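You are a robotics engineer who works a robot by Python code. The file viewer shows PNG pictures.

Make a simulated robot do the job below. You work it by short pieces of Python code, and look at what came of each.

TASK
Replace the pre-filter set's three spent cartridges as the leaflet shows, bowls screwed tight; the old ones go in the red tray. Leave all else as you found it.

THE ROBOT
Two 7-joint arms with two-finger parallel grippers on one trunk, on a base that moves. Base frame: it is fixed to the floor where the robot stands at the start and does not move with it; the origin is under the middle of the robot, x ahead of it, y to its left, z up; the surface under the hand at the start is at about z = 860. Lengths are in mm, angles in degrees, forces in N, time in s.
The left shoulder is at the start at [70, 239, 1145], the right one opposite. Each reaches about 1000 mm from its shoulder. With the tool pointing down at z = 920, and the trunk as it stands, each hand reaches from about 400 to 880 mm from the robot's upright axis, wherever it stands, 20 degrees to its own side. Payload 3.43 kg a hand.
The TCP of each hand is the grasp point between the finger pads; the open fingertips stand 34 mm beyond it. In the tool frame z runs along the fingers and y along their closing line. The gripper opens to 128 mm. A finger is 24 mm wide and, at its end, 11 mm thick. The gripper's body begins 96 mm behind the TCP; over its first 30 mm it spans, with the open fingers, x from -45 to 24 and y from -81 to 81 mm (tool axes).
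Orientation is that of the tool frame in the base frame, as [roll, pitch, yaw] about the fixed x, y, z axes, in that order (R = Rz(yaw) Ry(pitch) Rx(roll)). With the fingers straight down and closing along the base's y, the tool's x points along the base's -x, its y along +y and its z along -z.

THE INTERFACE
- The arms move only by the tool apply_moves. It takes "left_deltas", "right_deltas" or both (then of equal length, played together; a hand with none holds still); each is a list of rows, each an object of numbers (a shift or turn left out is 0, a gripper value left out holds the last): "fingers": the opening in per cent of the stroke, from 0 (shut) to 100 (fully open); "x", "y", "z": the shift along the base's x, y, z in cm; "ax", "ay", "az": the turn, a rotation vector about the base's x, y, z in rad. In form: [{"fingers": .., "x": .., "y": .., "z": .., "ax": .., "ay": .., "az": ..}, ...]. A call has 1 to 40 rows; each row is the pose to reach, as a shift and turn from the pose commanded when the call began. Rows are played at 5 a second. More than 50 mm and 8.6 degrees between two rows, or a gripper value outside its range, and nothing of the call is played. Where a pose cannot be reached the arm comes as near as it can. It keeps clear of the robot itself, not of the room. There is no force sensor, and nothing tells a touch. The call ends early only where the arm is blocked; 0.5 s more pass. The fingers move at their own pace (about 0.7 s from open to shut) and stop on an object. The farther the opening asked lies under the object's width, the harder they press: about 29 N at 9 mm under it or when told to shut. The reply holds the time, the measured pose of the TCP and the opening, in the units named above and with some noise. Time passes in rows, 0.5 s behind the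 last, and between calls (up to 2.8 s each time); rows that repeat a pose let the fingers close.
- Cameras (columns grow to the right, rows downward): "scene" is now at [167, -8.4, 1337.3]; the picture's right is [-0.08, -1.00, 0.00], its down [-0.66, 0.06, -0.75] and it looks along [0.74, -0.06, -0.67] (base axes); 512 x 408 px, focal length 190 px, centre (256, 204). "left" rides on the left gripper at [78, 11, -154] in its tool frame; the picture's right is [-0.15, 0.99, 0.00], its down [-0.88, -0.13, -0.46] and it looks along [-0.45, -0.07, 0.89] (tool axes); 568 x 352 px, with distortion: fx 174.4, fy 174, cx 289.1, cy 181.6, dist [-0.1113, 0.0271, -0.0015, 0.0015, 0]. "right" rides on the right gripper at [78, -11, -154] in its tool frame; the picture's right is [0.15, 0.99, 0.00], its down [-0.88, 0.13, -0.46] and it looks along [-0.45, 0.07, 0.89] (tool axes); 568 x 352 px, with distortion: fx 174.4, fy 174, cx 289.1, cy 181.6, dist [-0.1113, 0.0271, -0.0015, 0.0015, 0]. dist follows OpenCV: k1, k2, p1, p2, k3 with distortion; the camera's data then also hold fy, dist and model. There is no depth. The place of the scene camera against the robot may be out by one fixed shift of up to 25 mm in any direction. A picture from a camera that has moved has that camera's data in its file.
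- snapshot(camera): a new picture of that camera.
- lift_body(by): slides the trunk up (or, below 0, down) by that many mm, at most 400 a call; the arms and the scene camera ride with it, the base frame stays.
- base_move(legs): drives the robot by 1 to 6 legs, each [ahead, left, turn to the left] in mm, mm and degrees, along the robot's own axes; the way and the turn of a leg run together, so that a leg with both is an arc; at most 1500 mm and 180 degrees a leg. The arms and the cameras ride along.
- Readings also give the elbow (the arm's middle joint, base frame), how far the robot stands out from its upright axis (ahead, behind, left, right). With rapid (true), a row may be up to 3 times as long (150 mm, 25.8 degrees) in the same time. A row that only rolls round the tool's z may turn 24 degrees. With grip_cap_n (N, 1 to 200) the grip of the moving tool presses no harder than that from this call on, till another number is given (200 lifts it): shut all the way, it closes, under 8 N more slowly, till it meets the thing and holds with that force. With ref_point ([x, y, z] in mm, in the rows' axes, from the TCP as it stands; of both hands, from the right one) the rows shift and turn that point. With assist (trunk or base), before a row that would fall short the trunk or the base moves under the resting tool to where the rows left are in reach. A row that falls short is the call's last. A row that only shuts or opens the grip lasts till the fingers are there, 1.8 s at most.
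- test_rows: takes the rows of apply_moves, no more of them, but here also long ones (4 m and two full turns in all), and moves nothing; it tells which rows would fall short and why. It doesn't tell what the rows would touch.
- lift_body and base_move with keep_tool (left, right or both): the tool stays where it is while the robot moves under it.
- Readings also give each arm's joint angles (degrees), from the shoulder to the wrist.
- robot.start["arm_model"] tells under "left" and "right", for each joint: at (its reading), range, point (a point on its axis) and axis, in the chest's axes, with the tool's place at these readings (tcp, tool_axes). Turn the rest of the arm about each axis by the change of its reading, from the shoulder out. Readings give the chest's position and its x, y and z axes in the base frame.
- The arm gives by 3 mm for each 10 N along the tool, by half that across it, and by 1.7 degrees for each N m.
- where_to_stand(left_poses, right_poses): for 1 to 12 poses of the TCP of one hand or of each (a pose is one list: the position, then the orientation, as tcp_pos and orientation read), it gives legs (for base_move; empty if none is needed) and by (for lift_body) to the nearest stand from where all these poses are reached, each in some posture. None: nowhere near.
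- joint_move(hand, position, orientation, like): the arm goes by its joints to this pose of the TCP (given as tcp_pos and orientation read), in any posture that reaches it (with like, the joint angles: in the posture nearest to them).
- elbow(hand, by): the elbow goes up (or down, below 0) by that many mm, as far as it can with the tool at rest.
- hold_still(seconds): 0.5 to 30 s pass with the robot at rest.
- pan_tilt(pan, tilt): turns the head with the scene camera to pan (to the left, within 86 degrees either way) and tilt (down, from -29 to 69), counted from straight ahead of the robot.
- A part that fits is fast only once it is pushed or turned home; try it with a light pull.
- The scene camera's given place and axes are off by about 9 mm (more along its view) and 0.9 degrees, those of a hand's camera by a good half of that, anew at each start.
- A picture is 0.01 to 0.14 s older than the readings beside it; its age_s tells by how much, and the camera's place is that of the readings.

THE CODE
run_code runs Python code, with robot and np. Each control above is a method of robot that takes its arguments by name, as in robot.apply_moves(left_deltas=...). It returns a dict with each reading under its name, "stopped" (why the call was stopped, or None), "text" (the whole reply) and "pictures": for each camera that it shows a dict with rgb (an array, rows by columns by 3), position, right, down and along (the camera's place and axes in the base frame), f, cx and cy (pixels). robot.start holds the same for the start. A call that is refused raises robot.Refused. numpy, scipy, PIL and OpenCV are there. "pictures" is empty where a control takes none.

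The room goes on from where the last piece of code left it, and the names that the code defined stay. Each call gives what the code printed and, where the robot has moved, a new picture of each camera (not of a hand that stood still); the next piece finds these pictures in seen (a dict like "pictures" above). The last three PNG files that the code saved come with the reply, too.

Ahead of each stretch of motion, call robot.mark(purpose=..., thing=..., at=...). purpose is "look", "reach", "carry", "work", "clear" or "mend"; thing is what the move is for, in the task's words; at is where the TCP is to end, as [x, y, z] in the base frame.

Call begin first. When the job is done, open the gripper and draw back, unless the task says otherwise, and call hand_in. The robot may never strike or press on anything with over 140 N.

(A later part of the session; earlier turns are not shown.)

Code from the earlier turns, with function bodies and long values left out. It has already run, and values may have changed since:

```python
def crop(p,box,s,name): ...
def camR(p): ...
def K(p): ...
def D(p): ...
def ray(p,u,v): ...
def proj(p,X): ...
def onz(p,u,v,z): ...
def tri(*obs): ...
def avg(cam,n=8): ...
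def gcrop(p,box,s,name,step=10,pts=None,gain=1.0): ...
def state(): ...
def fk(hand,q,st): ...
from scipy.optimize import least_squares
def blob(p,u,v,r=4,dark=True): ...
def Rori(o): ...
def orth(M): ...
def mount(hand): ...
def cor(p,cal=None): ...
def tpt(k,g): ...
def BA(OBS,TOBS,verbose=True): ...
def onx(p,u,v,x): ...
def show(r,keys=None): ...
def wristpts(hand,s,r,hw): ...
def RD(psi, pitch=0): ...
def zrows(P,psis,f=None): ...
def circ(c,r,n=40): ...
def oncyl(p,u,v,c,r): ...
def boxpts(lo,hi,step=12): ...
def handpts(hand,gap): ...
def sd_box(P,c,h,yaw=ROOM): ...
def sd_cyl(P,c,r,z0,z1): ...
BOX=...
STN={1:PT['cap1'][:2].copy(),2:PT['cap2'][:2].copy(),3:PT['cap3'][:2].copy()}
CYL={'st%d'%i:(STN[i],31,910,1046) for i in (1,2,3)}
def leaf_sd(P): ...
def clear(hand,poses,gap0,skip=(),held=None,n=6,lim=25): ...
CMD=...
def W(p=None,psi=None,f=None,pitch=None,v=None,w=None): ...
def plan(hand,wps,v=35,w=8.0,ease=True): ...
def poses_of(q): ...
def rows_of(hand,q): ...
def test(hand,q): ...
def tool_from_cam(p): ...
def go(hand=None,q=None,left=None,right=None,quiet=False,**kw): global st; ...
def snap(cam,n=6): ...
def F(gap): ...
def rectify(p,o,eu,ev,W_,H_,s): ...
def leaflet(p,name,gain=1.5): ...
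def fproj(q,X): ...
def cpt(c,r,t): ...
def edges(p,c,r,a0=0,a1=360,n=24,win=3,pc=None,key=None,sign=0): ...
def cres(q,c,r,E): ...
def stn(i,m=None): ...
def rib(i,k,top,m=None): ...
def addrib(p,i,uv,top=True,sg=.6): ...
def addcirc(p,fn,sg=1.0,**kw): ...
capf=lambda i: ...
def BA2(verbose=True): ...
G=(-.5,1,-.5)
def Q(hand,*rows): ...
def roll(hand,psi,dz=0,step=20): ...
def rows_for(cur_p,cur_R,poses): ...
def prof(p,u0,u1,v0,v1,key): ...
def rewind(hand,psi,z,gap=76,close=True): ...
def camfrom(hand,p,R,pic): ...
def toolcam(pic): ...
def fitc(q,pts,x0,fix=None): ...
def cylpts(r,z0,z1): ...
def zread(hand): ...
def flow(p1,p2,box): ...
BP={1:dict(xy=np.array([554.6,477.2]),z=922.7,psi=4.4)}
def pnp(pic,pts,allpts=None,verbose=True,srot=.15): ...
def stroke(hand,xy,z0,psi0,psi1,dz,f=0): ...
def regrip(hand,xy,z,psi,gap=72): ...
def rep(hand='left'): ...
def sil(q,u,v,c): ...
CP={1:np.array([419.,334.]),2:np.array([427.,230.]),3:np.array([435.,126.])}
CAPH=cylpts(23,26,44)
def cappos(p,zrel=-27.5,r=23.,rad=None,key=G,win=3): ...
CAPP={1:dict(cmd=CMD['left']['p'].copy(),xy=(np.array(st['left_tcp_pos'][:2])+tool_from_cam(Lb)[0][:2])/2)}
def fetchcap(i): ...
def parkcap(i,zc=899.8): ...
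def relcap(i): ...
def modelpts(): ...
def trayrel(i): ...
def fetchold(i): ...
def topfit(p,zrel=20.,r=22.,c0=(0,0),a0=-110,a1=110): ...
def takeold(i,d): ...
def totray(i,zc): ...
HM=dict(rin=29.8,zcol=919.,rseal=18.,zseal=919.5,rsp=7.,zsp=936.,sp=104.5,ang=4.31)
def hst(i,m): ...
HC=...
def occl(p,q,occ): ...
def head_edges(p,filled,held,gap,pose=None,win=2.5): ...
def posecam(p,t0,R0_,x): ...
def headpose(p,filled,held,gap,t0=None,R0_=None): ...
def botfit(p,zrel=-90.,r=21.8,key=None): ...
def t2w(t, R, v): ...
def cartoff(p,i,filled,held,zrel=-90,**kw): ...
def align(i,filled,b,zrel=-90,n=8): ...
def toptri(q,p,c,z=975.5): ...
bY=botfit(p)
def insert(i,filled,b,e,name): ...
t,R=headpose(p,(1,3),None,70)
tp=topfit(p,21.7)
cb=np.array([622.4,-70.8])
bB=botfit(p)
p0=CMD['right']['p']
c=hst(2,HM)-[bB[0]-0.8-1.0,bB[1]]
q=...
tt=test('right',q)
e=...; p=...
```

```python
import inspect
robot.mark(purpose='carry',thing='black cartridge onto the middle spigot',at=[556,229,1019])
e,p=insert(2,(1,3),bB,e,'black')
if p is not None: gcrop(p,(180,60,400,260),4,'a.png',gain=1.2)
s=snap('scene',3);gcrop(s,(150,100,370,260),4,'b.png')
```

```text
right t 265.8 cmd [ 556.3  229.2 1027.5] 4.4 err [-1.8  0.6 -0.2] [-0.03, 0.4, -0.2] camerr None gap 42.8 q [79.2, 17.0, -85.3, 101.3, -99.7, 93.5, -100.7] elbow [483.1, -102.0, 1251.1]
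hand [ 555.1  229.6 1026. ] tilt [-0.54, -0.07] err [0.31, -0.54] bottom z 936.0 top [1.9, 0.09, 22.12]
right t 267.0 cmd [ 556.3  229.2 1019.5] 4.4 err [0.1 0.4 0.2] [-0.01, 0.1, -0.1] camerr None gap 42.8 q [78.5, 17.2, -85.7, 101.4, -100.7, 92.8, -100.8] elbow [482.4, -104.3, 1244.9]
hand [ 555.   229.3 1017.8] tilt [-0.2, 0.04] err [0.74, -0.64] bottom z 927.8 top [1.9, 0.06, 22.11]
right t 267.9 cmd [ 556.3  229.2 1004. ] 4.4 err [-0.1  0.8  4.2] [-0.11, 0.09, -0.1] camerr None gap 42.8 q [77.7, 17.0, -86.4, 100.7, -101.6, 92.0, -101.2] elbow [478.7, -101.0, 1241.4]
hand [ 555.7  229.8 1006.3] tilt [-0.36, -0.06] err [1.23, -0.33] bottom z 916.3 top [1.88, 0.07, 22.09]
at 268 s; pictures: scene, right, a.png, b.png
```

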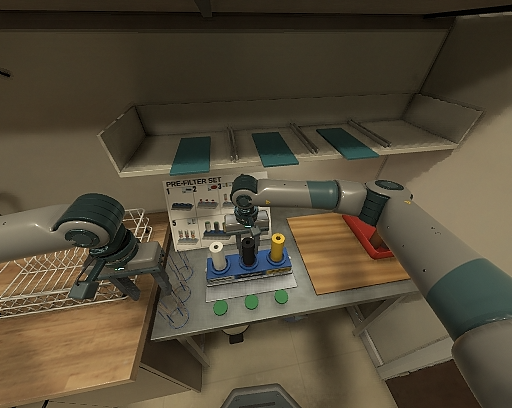

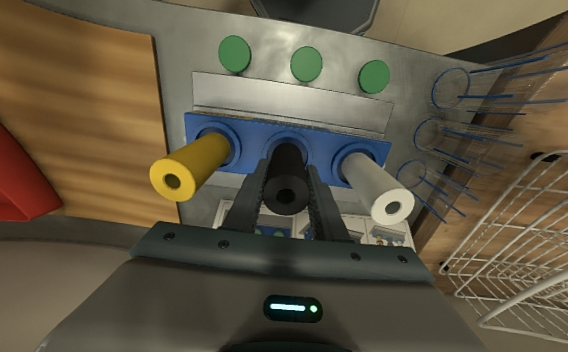

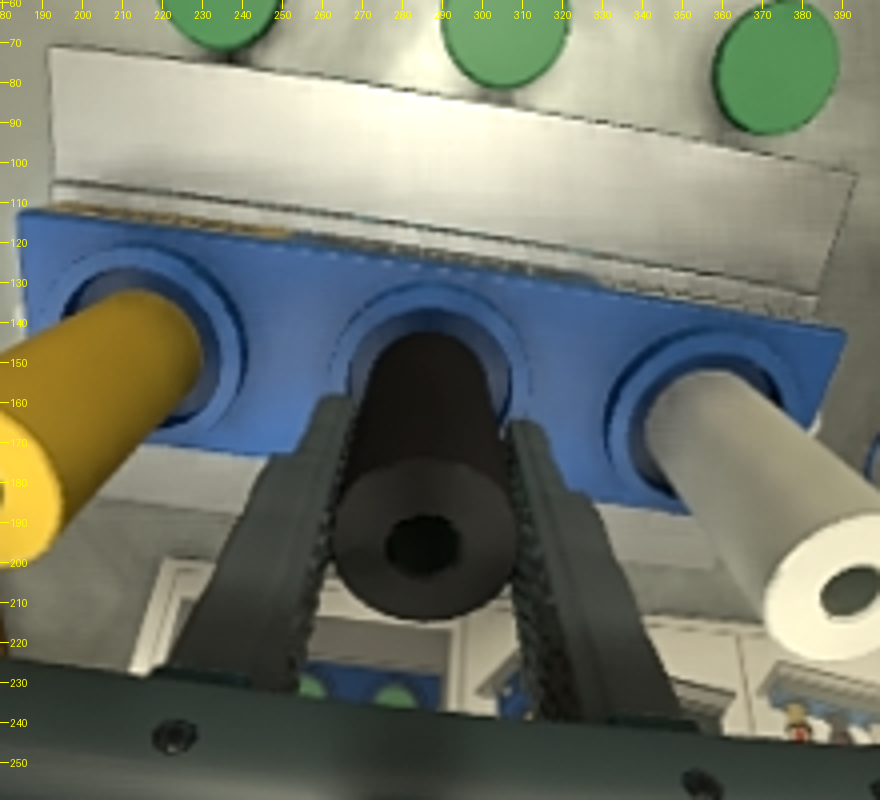

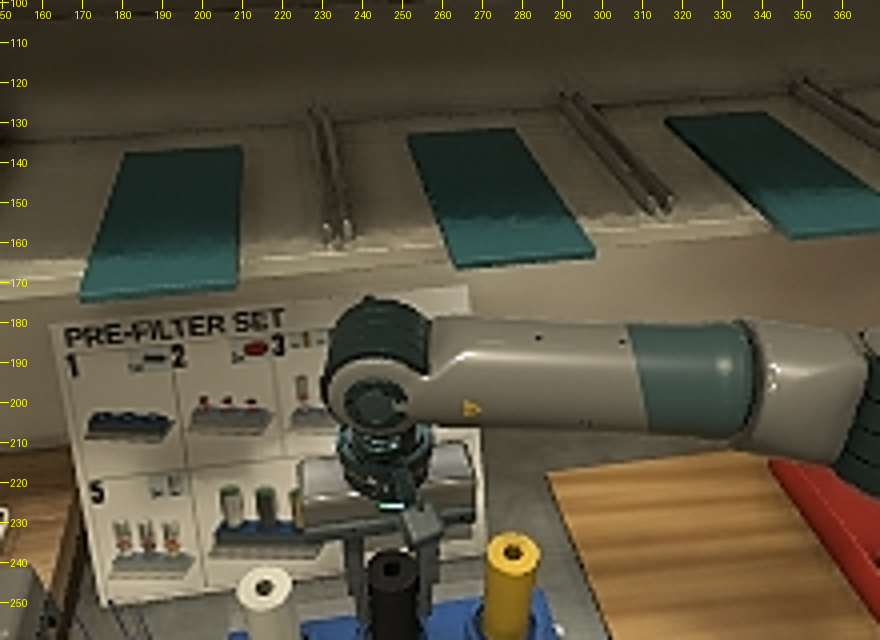

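```python
np.set_printoptions(precision=2,suppress=True)
print(CAPP,BP,CP,STN,HM,HC.keys(),CYL,BOX)
```

```text
{1: {'cmd': array([419. , 334. , 900.7]), 'xy': array([419.53, 334.22])}, 2: {'cmd': array([427. , 230. , 899.8]), 'xy': array([427.16, 230.36]), 'off': array([ 1.99, -0.99, 22.82])}, 3: {'cmd': array([435. , 126. , 899.5]), 'xy': array([436.18, 126.55]), 'off': array([ 2.35, -0.82, 23.13])}} {1: {'xy': array([554.6, 477.2]), 'z': 922.7, 'psi': 4.4}, 2: {'xy': array([476.9 , 472.72]), 'z': 923.3, 'psi': 4.4}, 3: {'xy': array([401.43, 464.84]), 'z': 923.3, 'psi': 4.4}} {1: array([419., 334.]), 2: array([427., 230.]), 3: array([435., 126.])} {1: array([548.33, 334.49]), 2: array([556.19, 230.26]), 3: array([564.05, 126.03])} {'rin': np.float64(29.855706910856235), 'zcol': np.float64(923.6257984278603), 'rseal': np.float64(19.082956696359627), 'zseal': np.float64(919.6146707124196), 'rsp': np.float64(6.667467050907952), 'zsp': np.float64(934.1448498348566), 'sp': np.float64(104.49317931444362), 'ang': np.float64(4.367797251217946)} dict_keys(['in', 'seal', 'sp']) {'st1': (array([548.33, 334.49]), 22, 910, 1030), 'st2': (array([556.19, 230.26]), 8, 900, 938), 'st3': (array([564.05, 126.03]), 22, 910, 1030), 'pk1': (array([554.6, 477.2]), 31, 857, 993), 'pk2': (array([476.9 , 472.72]), 31, 857, 993), 'pk3': (array([401.43, 464.84]), 31, 857, 993), 'c1': (array([419.53, 334.22]), 23, 857, 875), 'c2': (array([427.16, 230.36]), 23, 857, 875), 'c3': (array([436.18, 126.55]), 23, 857, 875), 'old3': (array([ 610.4, -410.4]), 22, 868, 981), 'old2': (array([ 606.5, -355.5]), 22, 868, 981), 'old1': (array([ 609. , -303.5]), 22, 868, 981)} {'shelf': (array([ 783.62,  109.97, 1265.  ]), array([130, 620,  12])), 'teal1': (array([ 714.18,  379.44, 1278.  ]), array([110,  51,   6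])), 'teal2': (array([ 731.18,  134.94, 1278.  ]), array([110,  51,   6])), 'teal3': (array([ 744.68, -108.56, 1278.  ]), array([110,  51,   6])), 'table': (array([640,  30, 837]), array([260, 520,  20])), 'head': (array([556, 230, 885]), array([ 42, 156,  25])), 'counter': (array([500, 860, 800]), array([400, 300, 110])), 'rack': (array([600, 850, 960]), array([220, 230,  70])), 'wall': (array([ 508, -601, 1200]), array([700, 100, 700])), 'trayL': (array([ 671, -257,  891]), array([126,   3,  27])), 'trayF': (array([ 556, -364,  891]), array([ 3, 98, 27])), 'trayR': (array([ 686, -452,  891]), array([126,   3,  27]))}
at 268 s; pictures: none, as the robot has not moved
```

```python
CYL['st2']=(STN[2],22,910,1030)
sv=dict(CMD['right'])
q0=Q('right',dict(z=1007.3),dict(f=F(70)))
CMD['right'].update(p=q0[-1,:3].copy(),f=q0[-1,5])
qr=plan('right',[W([505,225,1016]),W([468,130,1085]),W([426,-67,1122],psi=4.4)],v=40)
CMD['right']=sv
ql=plan('left',[W([408,385,1062]),W([418,337,975]),W([420,334,930]),W([420,334,900.5],psi=4.4,v=18)],v=38)
print(len(qr),len(ql))
print(clear('right',poses_of(qr),70),clear('left',poses_of(ql),66))
print(test('right',np.vstack([q0,qr])),test('left',ql))
print(qr[:,:3],ql[:,:3])
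```

```text
11 9
{('finger', 'st2'): (15.0, 0)} {('finger', 'c1'): (9.7, 7), ('finger', 'table'): (9.5, 8)}
every row is in reach every row is in reach
[[ 532.24  228.38 1009.47]
 [ 501.87  223.74 1017.87]
 [ 487.46  202.87 1038.12]
 [ 477.64  169.15 1063.93]
 [ 468.88  133.09 1083.89]
 [ 459.58   99.95 1094.65]
 [ 450.77   65.3  1104.35]
 [ 442.58   29.02 1112.49]
 [ 435.15   -8.93 1118.46]
 [ 428.61  -48.58 1121.64]
 [ 426.    -67.   1122.  ]] [[ 402.24  452.36 1087.88]
 [ 404.99  413.9  1077.24]
 [ 408.08  384.44 1061.61]
 [ 412.04  360.61 1035.2 ]
 [ 416.18  342.39  997.97]
 [ 418.89  335.55  959.71]
 [ 420.    334.    925.25]
 [ 420.    334.    905.23]
 [ 420.    334.    900.5 ]]
at 268 s; pictures: scene
```

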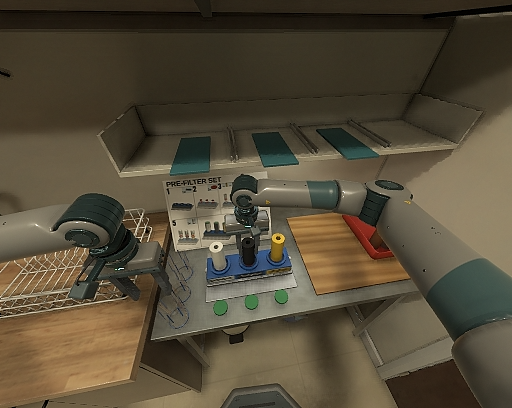

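```python
robot.mark(purpose='clear',thing='black cartridge',at=[426,-67,1122])
go('right',np.vstack([q0,q0[-1:],qr]))
robot.mark(purpose='reach',thing='first green cap',at=[420,334,900])
go('left',ql)
p=snap('left',6);print(tool_from_cam(p)[0],cappos(p));gcrop(p,(180,60,400,260),4,'a.png',gain=1.2)
s=snap('scene',4);gcrop(s,(170,200,330,330),6,'b.png')
```

```text
right t 271.9 cmd [ 426.  -67. 1122.] 4.4 err [-2.4 -1.  -1. ] [-0.11, 0.09, -0.1] camerr None gap 69.9 q [84.1, 63.4, -76.1, 136.1, -85.6, 97.9, -111.6] elbow [291.2, -376.4, 1312.8]
left t 274.3 cmd [420.  334.  900.5] 4.4 err [-0.4  3.9  0.3] [0.11, -0.09, 0.0] camerr None gap 66.1 q [63.8, 32.9, -93.0, 125.6, 61.8, -89.1, 97.8] elbow [407.6, 676.5, 1160.2]
[420.28 337.91 899.83] [ 0.39 -5.   23.13]
at 274 s; pictures: scene, right, left, a.png, b.png
```

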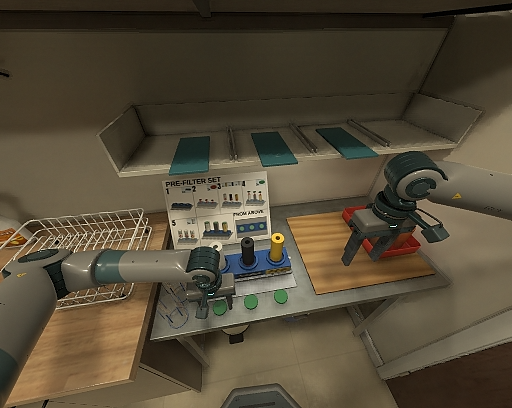

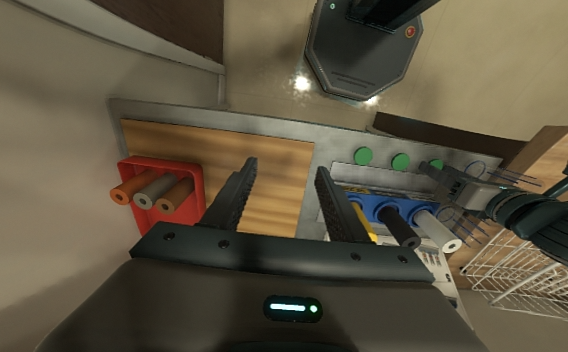

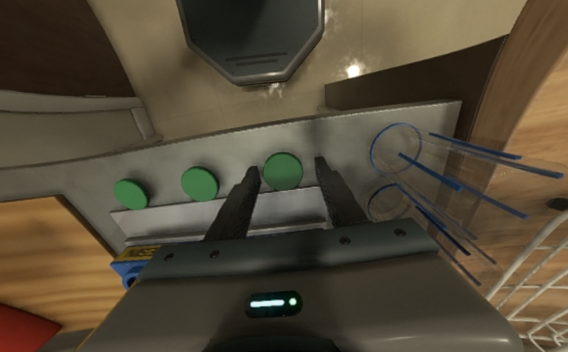

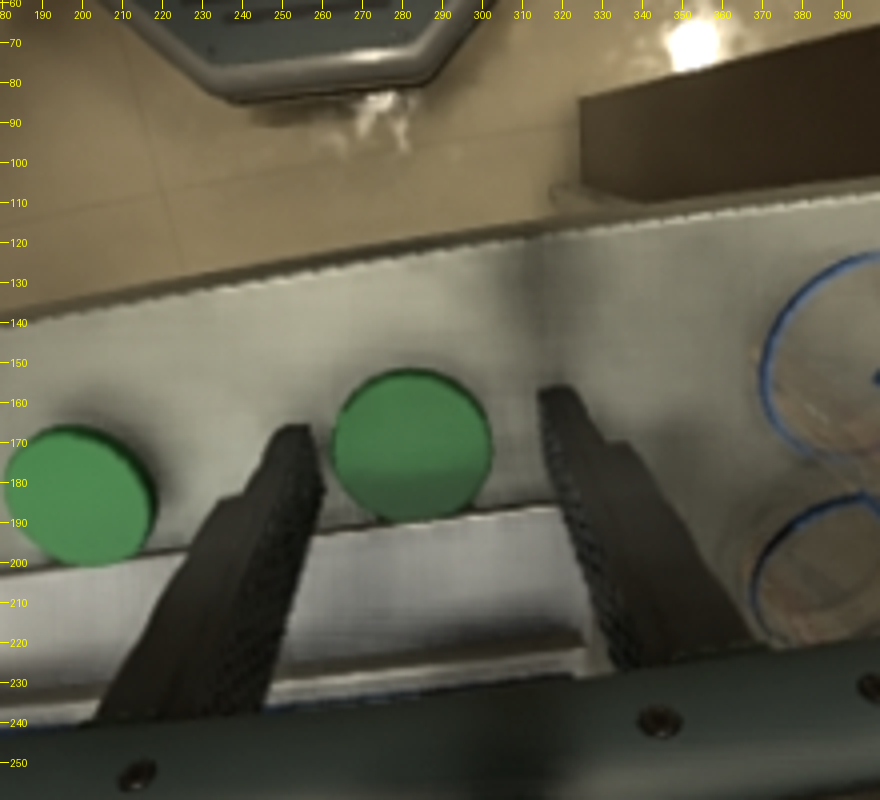

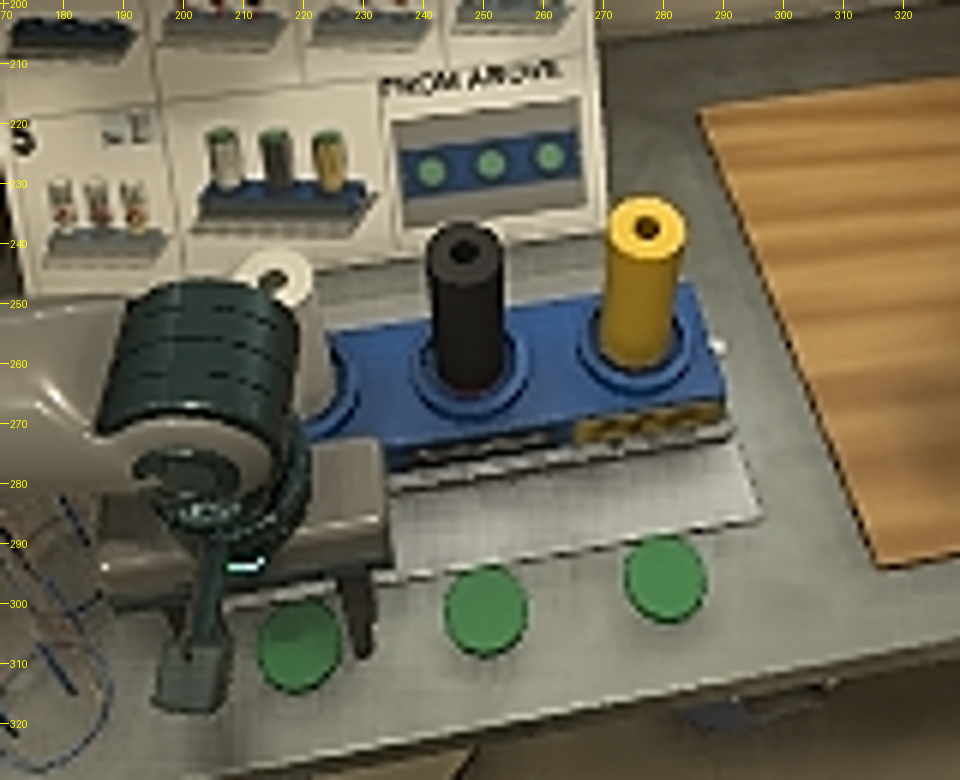

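```python
p=snap('left',4);c=cappos(p);print(tool_from_cam(p)[0],c)
d=np.array([c[0]-1.5,c[1]+.45]);d=RD(4.4,0)[:2,:2]@np.diag([-1,1])@d;print(d)
go('left',Q('left',dict(p=CMD['left']['p']+[d[0]*.7,d[1]*.75,0],f=F(56)),dict(f=F(52))))
p=snap('left',6);print(tool_from_cam(p)[0],cappos(p))
```

```text
[420.28 337.91 899.83] [ 0.37 -5.01 23.15]
[-0.78 -4.63]
left t 274.9 cmd [419.46 330.53 900.5 ] 4.4 err [-1.06  5.37  0.8 ] [0.11, -0.09, -0.1] camerr None gap 52.0 q [63.7, 32.4, -92.9, 125.5, 61.8, -89.4, 98.2] elbow [408.1, 674.0, 1156.6]
[418.92 333.51 899.65] [ 1.91  1.9  23.16]
at 275 s; pictures: scene, left
```

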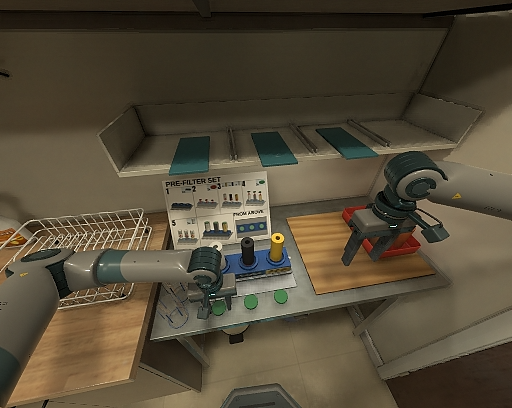

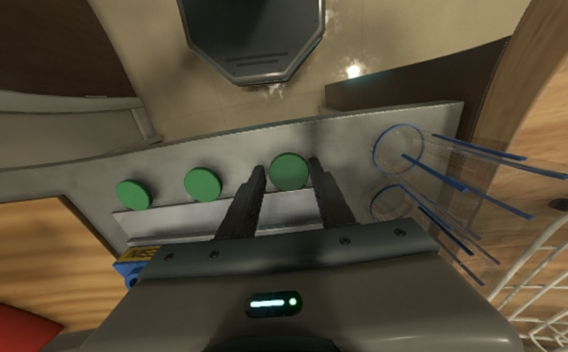

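```python
p=snap('left',8);print(tool_from_cam(p)[0],cappos(p))
T=toolcam(p);c=cappos(p)
gcrop(p,(240,135,340,215),9,'a.png',gain=1.3,pts=fproj(T,circ([c[0],c[1],-27.5],c[2],30)))
s=snap('scene',8);gcrop(s,(195,280,295,325),10,'b.png')
```

```text
[418.92 333.51 899.65] [ 1.93  2.03 23.02]
at 275 s; pictures: a.png, b.png
```

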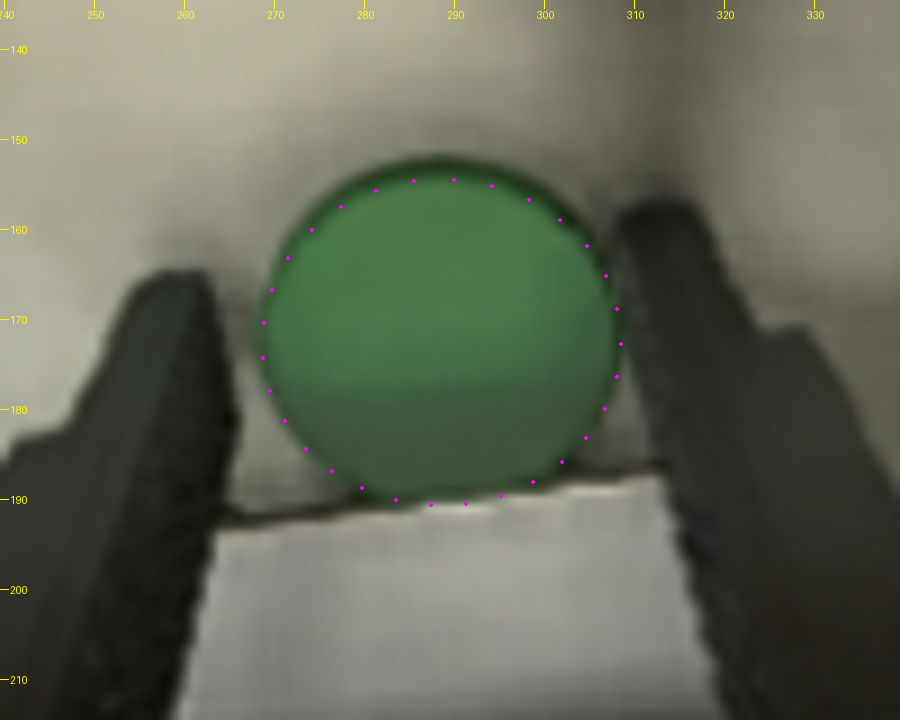

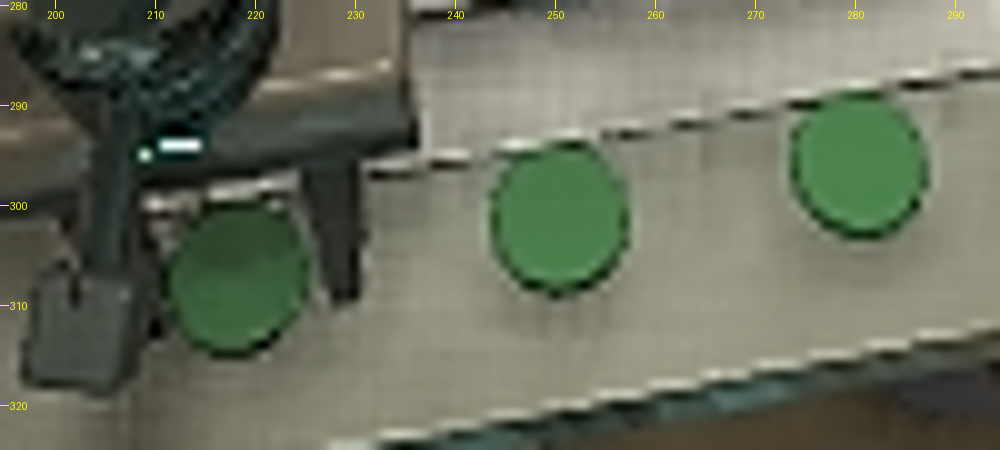

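```python
go('left',Q('left',dict(p=CMD['left']['p']+[0,2.2,0]),dict(),dict(f=F(46)),dict(f=F(40)),dict()))
p=snap('left',8);c=cappos(p);print(tool_from_cam(p)[0],c);T=toolcam(p)
gcrop(p,(240,135,340,215),9,'a.png',gain=1.3,pts=fproj(T,circ([c[0],c[1],-27.5],c[2],30)))
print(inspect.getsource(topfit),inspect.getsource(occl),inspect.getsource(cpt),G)
```

```text
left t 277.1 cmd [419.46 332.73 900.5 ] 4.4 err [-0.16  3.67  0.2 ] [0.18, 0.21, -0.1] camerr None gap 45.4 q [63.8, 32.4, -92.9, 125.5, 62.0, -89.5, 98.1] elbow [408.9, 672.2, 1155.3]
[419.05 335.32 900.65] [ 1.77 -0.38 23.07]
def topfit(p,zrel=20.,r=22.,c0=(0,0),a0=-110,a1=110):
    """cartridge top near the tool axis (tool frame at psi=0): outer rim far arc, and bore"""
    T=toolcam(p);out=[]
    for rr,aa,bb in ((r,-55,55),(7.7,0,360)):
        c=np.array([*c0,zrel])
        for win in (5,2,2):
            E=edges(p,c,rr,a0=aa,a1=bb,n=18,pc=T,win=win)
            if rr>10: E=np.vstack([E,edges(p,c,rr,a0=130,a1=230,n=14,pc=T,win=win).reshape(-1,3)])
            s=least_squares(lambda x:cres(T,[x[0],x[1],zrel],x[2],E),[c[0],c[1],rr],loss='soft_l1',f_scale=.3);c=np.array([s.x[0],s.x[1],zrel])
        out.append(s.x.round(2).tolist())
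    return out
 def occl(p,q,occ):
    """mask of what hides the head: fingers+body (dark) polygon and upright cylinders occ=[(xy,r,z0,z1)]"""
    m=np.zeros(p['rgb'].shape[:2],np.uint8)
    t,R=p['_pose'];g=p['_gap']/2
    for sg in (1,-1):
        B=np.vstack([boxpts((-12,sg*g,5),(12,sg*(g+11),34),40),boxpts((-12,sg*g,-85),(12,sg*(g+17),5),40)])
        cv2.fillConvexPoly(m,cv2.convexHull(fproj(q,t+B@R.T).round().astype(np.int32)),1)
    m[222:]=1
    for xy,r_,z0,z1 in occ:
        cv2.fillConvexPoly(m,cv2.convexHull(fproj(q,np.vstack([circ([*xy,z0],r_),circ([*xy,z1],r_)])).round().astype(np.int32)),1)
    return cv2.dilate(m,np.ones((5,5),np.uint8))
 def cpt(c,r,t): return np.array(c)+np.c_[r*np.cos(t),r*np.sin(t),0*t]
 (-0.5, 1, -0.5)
at 277 s; pictures: scene, left, a.png
```

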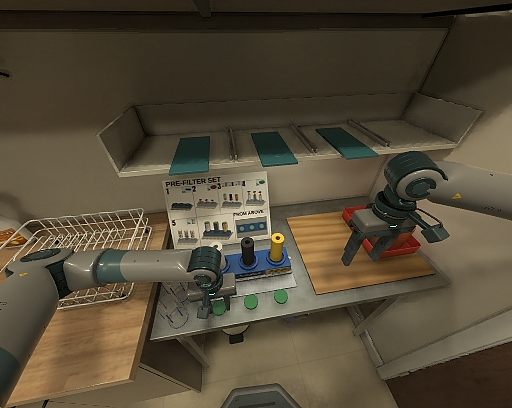

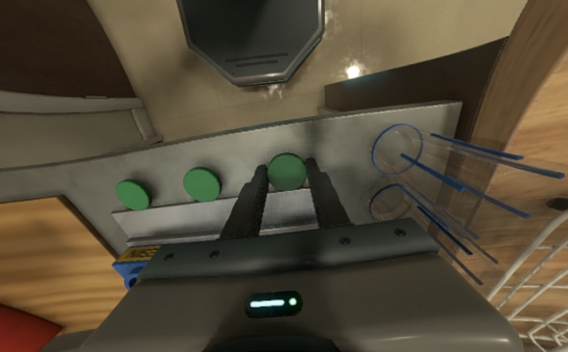

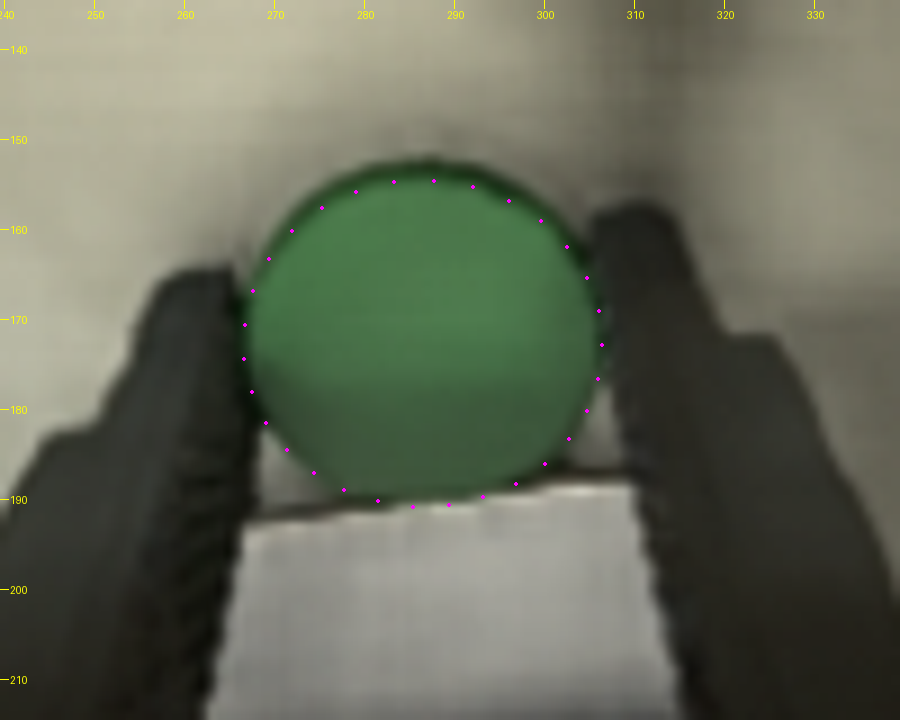

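```python
CYL.pop('c1');cc=c.copy()
ql=plan('left',[W([420,334,930],v=22),W([440,334,1035]),W([490,334.5,1093]),W([535,334.7,1091],v=26),W([546.8,334.7,1083],v=10)],v=38)
print(clear('left',poses_of(ql),46,held=CAPH),test('left',ql))
robot.mark(purpose='carry',thing='green cap onto the white cartridge',at=[547,335,1065])
go('left',ql)
p=snap('left',8);c=cappos(p);print(tool_from_cam(p)[0],c);T=toolcam(p)
gcrop(p,(240,115,340,205),9,'a.png',gain=1.1,pts=np.vstack([fproj(T,circ([c[0],c[1],-27.5],c[2],30)),fproj(T,circ([c[0],c[1],1029.5-tool_from_cam(p)[0][2]],22,30))]))
s=snap('scene',8);gcrop(s,(185,215,295,285),9,'b.png')
```

```text
{('finger', 'table'): (19.2, 0), ('held', 'table'): (9.2, 0), ('held', 'st1'): (9.0, 10), ('finger', 'st1'): (19.0, 10), ('wrist', 'teal1'): (18.7, 10)} every row is in reach
left t 279.7 cmd [ 546.8  334.7 1083. ] 4.4 err [-0.1  3.5 -2. ] [0.21, -0.08, -0.1] camerr None gap 45.4 q [81.6, 30.6, -80.1, 111.7, 84.9, -97.9, 84.4] elbow [450.9, 660.8, 1277.4]
[ 545.47  337.54 1081.67] [ 1.75 -0.35 22.95]
at 280 s; pictures: scene, left, a.png, b.png
```

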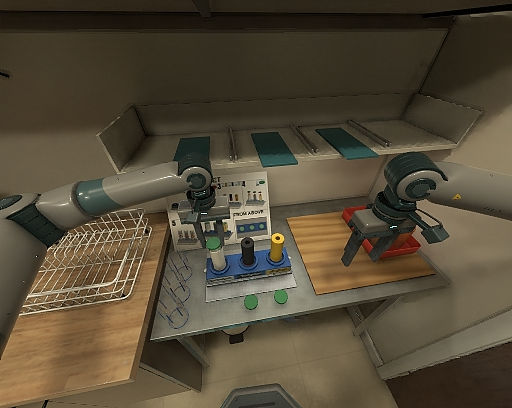

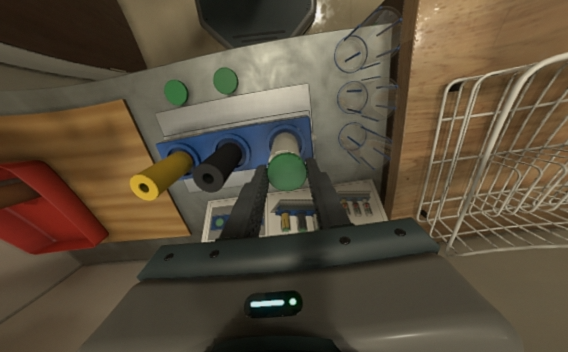

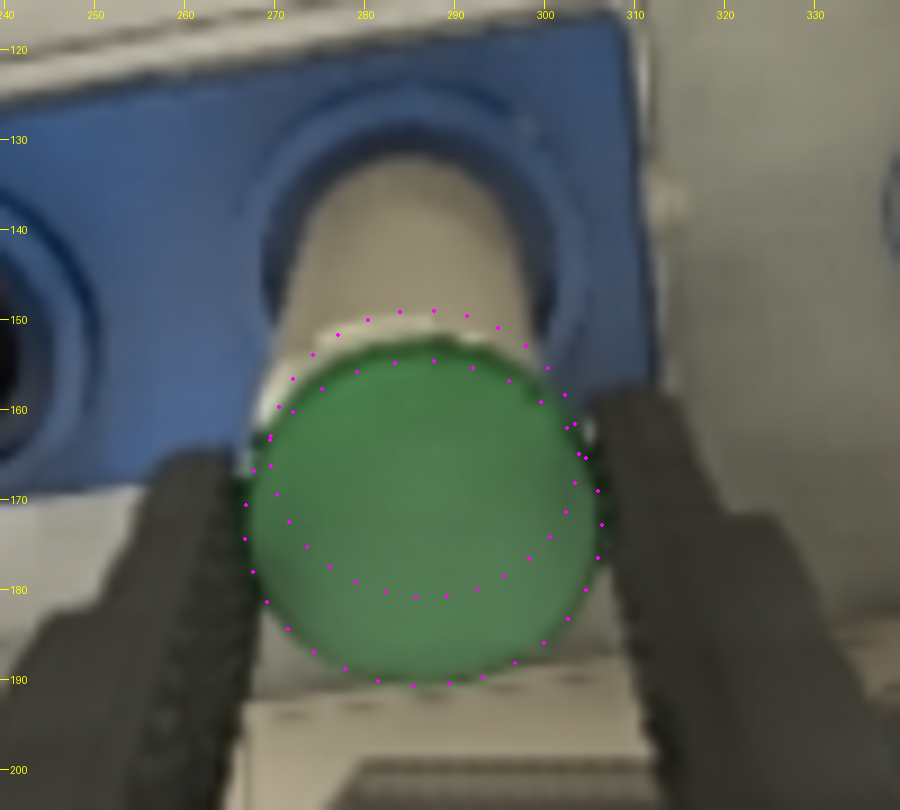

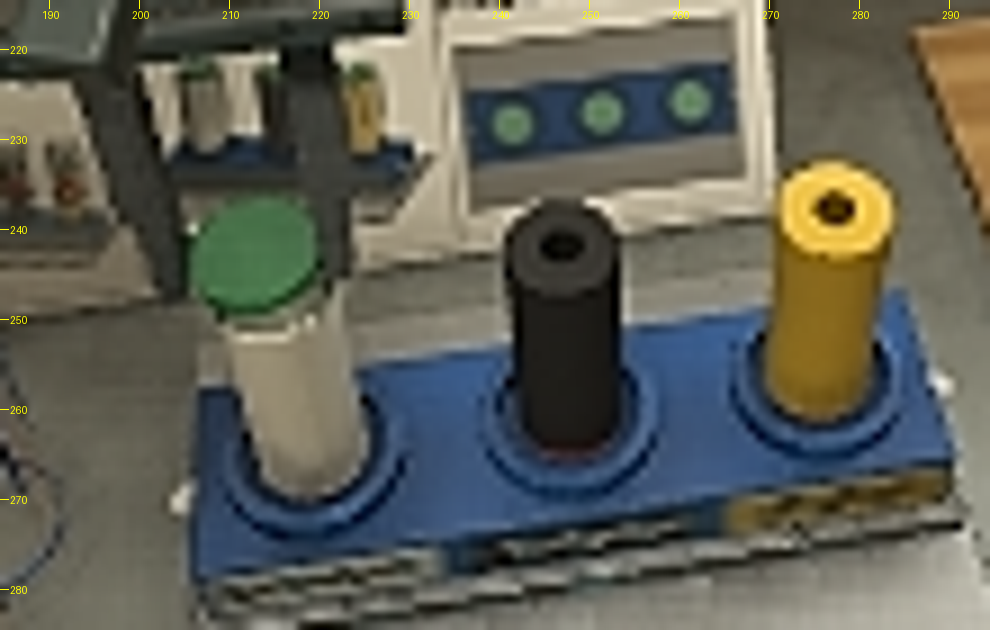

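```python
def sil(p,q,c,r,zs,win=3,key=None):
    """silhouette edge points of an upright cylinder, at heights zs"""
    out=[]
    for z in zs:
        d=np.array(c[:2])-q['position'][:2];a=np.degrees(np.arctan2(d[1],d[0]));b=90+np.degrees(np.arcsin(r/np.linalg.norm(d)))
        for sg in (1,-1):
            E=edges(p,[c[0],c[1],z],r,a0=a+sg*b,a1=a+sg*b+.01,n=1,pc=q,win=win,key=key)
            if len(E): out.append(np.r_[E[0,:2],sg,z])
    return np.array(out)
def silres(q,c,r,S):
    R=np.array([ray(q,u,v) for u,v in S[:,:2]])[:,:2];R/=np.linalg.norm(R,axis=1)[:,None]
    d=np.array(c[:2])-q['position'][:2];return R[:,0]*d[1]-R[:,1]*d[0]+S[:,2]*r
def capalign(i,name='a.png',n=8):
    p=snap('left',n);c=cappos(p)
    t,R=headpose(p,(1,2,3),(1.75,23.5,-37,-27),46);q=camfrom('left',t,R,p)
    C=t2w(t,R,[c[0],c[1],-44.5]);s0=hst(i,HM);x=s0.copy()
    for win in (3,1.5):
        S=sil(p,q,x,22,np.linspace(955,1015,12),win=win)
        E=edges(p,[*x,1029.6],22,a0=140,a1=220,n=14,pc=q,win=min(win,1.5),key=(1,1,1),sign=-1).reshape(-1,3)
        s=least_squares(lambda v:np.r_[silres(q,v[:2],v[2],S),cres(q,[v[0],v[1],1029.6],22,E) if len(E) else [],(v[:2]-s0)*.15],[*x,22],loss='soft_l1',f_scale=.3);x=s.x[:2]
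    print('hand',t,'tilt',np.degrees(R[:2,2]).round(2),'cap',c,'plug tip',C,'err vs collar',C[:2]-s0,'cartridge vs collar',x-s0,'r',s.x[2].round(2),len(S),len(E),'fit',p['_fit'][3])
    gcrop(p,(245,115,330,200),10,name,gain=1.2,pts=np.vstack([S[:,:2],E[:,:2]]+[E_[:,:2] for _,_,E_ in p['_fit'][2]]))
    return C[:2]-s0,C[:2]-x,t,p
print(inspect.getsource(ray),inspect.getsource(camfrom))
e1,e2,t,p=capalign(1);print(e1,e2)
e1,e2,t,p=capalign(1);print(e1,e2)
```

```text
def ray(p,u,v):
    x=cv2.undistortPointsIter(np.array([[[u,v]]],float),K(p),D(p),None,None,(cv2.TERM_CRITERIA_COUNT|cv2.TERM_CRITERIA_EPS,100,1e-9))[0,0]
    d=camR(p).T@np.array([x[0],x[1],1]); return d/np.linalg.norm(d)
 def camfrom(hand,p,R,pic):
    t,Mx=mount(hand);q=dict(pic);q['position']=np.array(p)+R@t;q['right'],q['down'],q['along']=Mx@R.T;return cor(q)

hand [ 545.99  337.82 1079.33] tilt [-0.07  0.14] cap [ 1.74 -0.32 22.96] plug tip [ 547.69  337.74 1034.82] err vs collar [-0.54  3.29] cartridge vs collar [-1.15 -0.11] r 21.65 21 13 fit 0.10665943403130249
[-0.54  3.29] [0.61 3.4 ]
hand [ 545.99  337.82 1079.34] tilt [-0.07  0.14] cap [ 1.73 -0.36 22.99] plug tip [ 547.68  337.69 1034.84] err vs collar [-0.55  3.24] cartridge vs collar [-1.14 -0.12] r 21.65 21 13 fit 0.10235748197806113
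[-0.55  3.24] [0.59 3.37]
at 280 s; pictures: a.png
```

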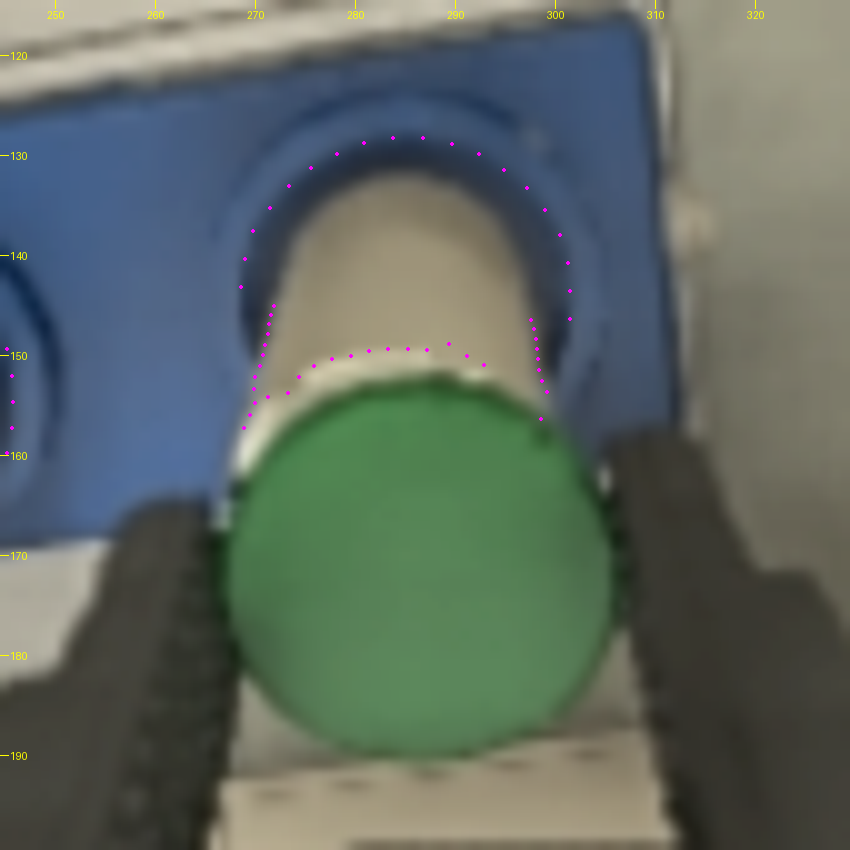

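```python
go('left',Q('left',dict(p=CMD['left']['p']+[0,-3.0,-1.0])))
e1,e2,t,p=capalign(1);print(e1,e2)
```

```text
left t 280.4 cmd [ 546.8  331.7 1082. ] 4.4 err [ 0.1  2.3 -2.7] [0.21, -0.08, -0.1] camerr None gap 45.4 q [81.4, 30.2, -80.2, 111.5, 84.7, -97.8, 84.6] elbow [456.1, 658.2, 1275.8]
hand [ 545.99  334.55 1076.82] tilt [0.01 0.14] cap [ 1.79 -0.38 22.94] plug tip [ 547.81  334.42 1032.32] err vs collar [-0.42 -0.03] cartridge vs collar [-1.75 -0.27] r 21.59 23 14 fit 0.06467936224368297
[-0.42 -0.03] [1.32 0.23]
at 280 s; pictures: scene, left, a.png
```

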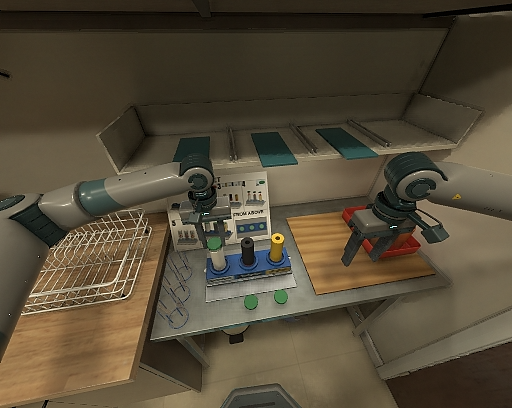

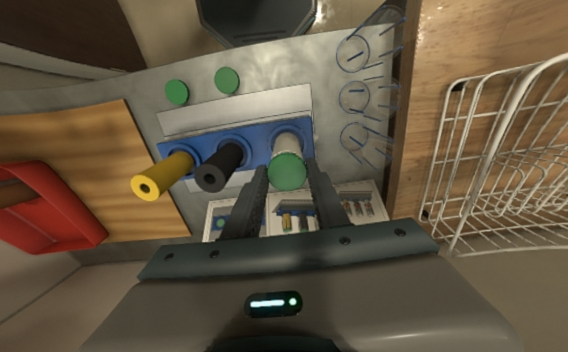

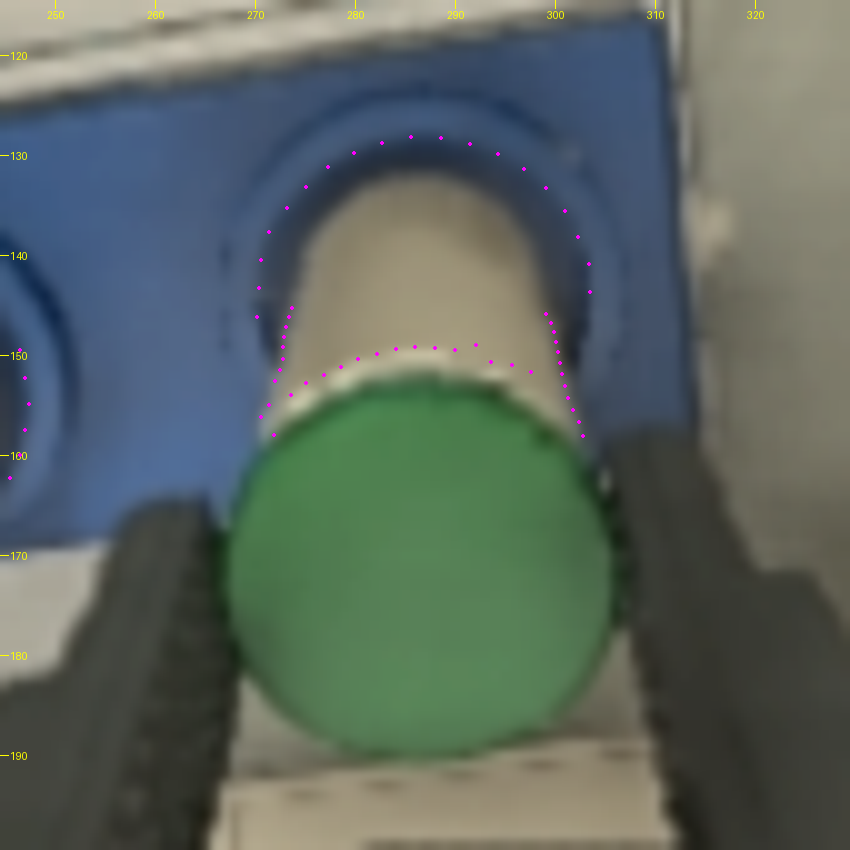

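```python
go('left',Q('left',dict(dz=-2),dict(dz=-2),dict(dz=-2.5)))
e1,e2,t,p=capalign(1);print(e1,e2)
```

```text
left t 281.4 cmd [ 546.8  331.7 1075.5] 4.4 err [ 0.3  2.1 -0.1] [0.11, -0.09, -0.1] camerr None gap 45.4 q [81.0, 30.1, -80.4, 111.3, 84.2, -97.5, 84.5] elbow [453.4, 657.8, 1272.6]
hand [ 546.32  333.78 1072.8 ] tilt [-0.09  0.16] cap [ 1.91 -0.32 22.86] plug tip [ 548.19  333.72 1028.3 ] err vs collar [-0.05 -0.73] cartridge vs collar [-1.69 -0.2 ] r 21.61 23 11 fit 0.14594355616985633
[-0.05 -0.73] [ 1.65 -0.53]
at 281 s; pictures: scene, left, a.png
```

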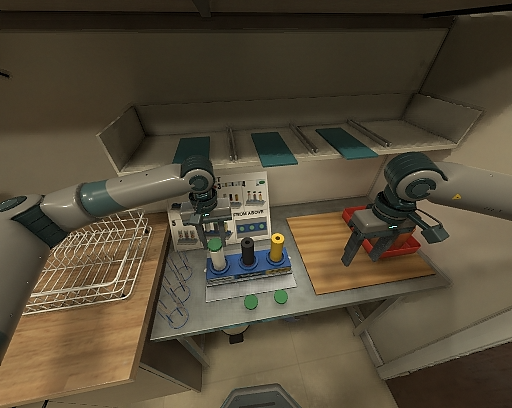

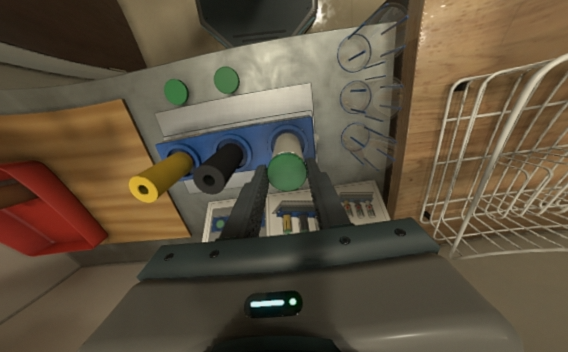

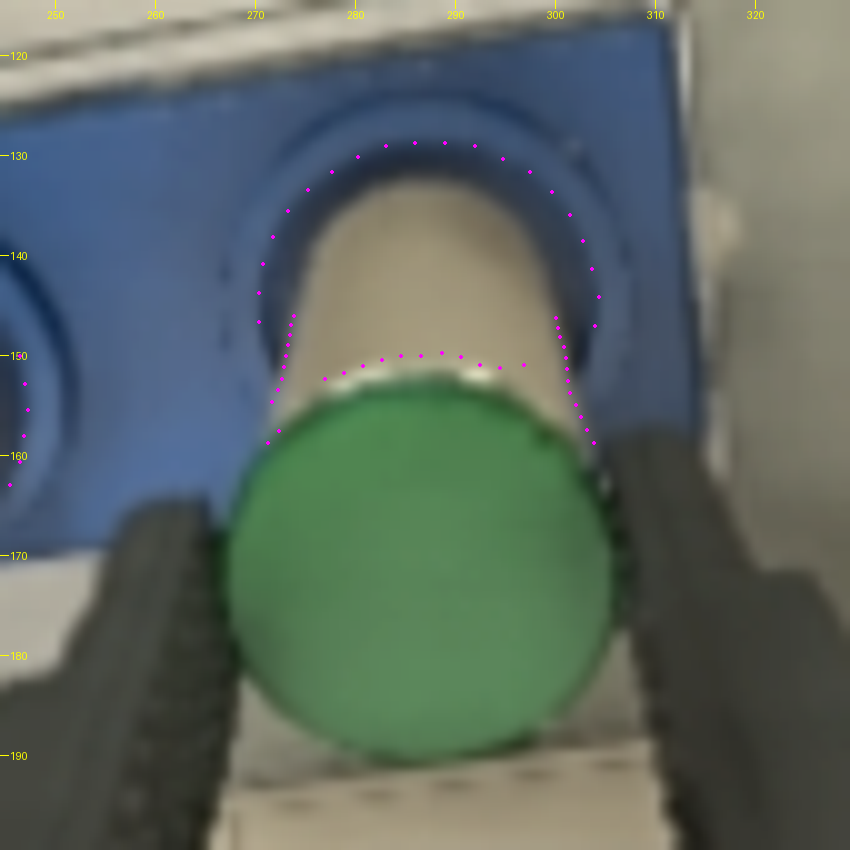

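```python
go('left',Q('left',dict(p=CMD['left']['p']+[-.3,.3,-2]),dict(dz=-2)))
e1,e2,t,p=capalign(1);print(e1,e2)
```

```text
left t 282.1 cmd [ 546.5  332.  1071.5] 4.4 err [-1.   2.1 -0.7] [0.11, -0.09, -0.1] camerr None gap 45.4 q [80.6, 30.1, -80.7, 111.4, 83.7, -97.3, 84.5] elbow [450.7, 655.7, 1270.8]
hand [ 545.78  333.82 1068.06] tilt [-0.04  0.15] cap [ 1.96 -0.35 22.92] plug tip [ 547.72  333.73 1023.55] err vs collar [-0.51 -0.72] cartridge vs collar [ 1.81 -0.7 ] r 22.45 22 14 fit 0.1139289293733805
[-0.51 -0.72] [-2.31 -0.02]
at 282 s; pictures: scene, left, a.png
```

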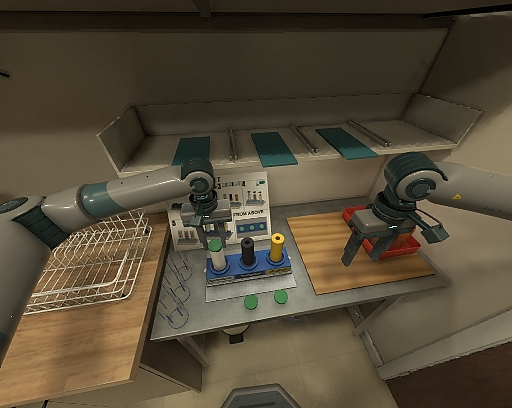

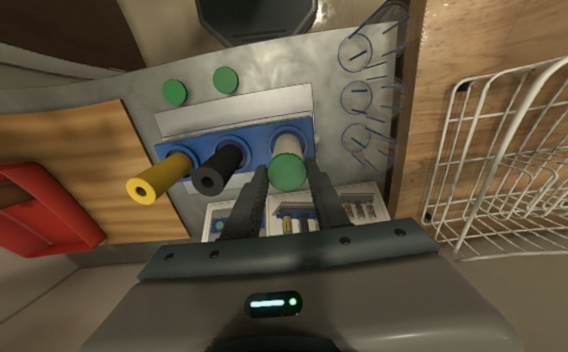

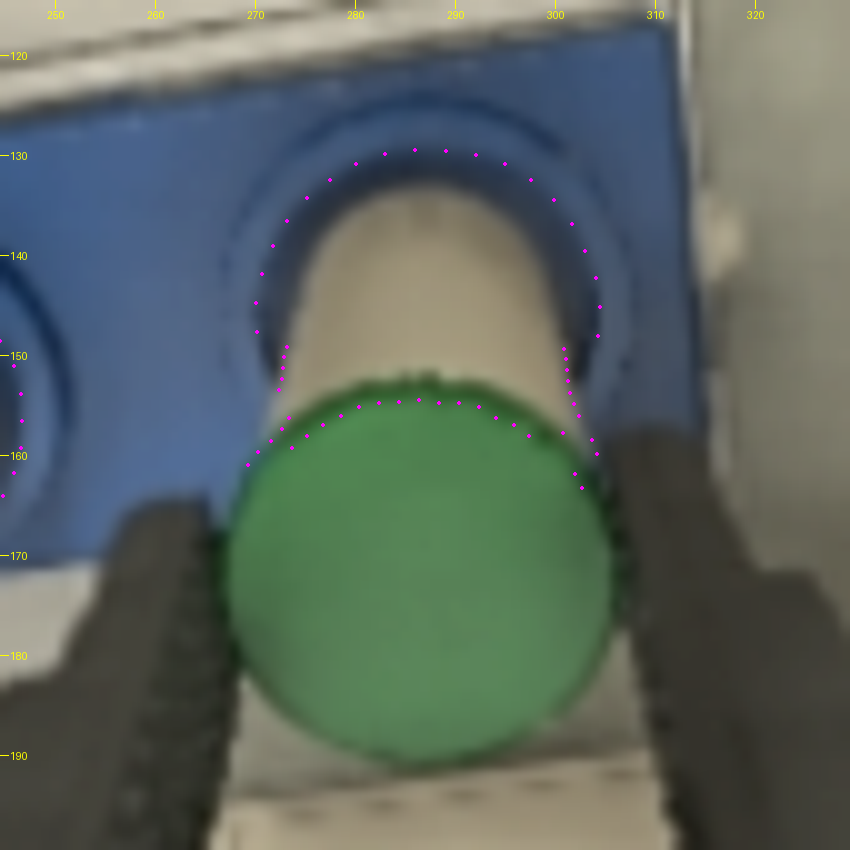

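```python
robot.mark(purpose='work',thing='press the green cap home on the white cartridge',at=[546,333,1064])
go('left',Q('left',dict(dz=-3),dict(dz=-3),dict(dz=-2)))
e1,e2,t,p=capalign(1);print(e1,e2)
s=snap('scene',8);gcrop(s,(185,215,295,285),9,'b.png')
```

```text
left t 283.0 cmd [ 546.5  332.  1063.5] 4.4 err [0.1 1.8 0.7] [0.21, -0.18, -0.1] camerr None gap 45.4 q [80.1, 30.0, -81.0, 111.2, 83.0, -96.9, 84.4] elbow [453.2, 659.8, 1266.5]
hand [ 546.5   333.43 1062.01] tilt [-0.    0.19] cap [ 1.86 -0.36 22.97] plug tip [ 548.38  333.36 1017.51] err vs collar [ 0.15 -1.09] cartridge vs collar [ 0.81 -0.73] r 22.38 21 14 fit 0.09070638332295244
[ 0.15 -1.09] [-0.67 -0.36]
at 283 s; pictures: scene, left, a.png, b.png
```

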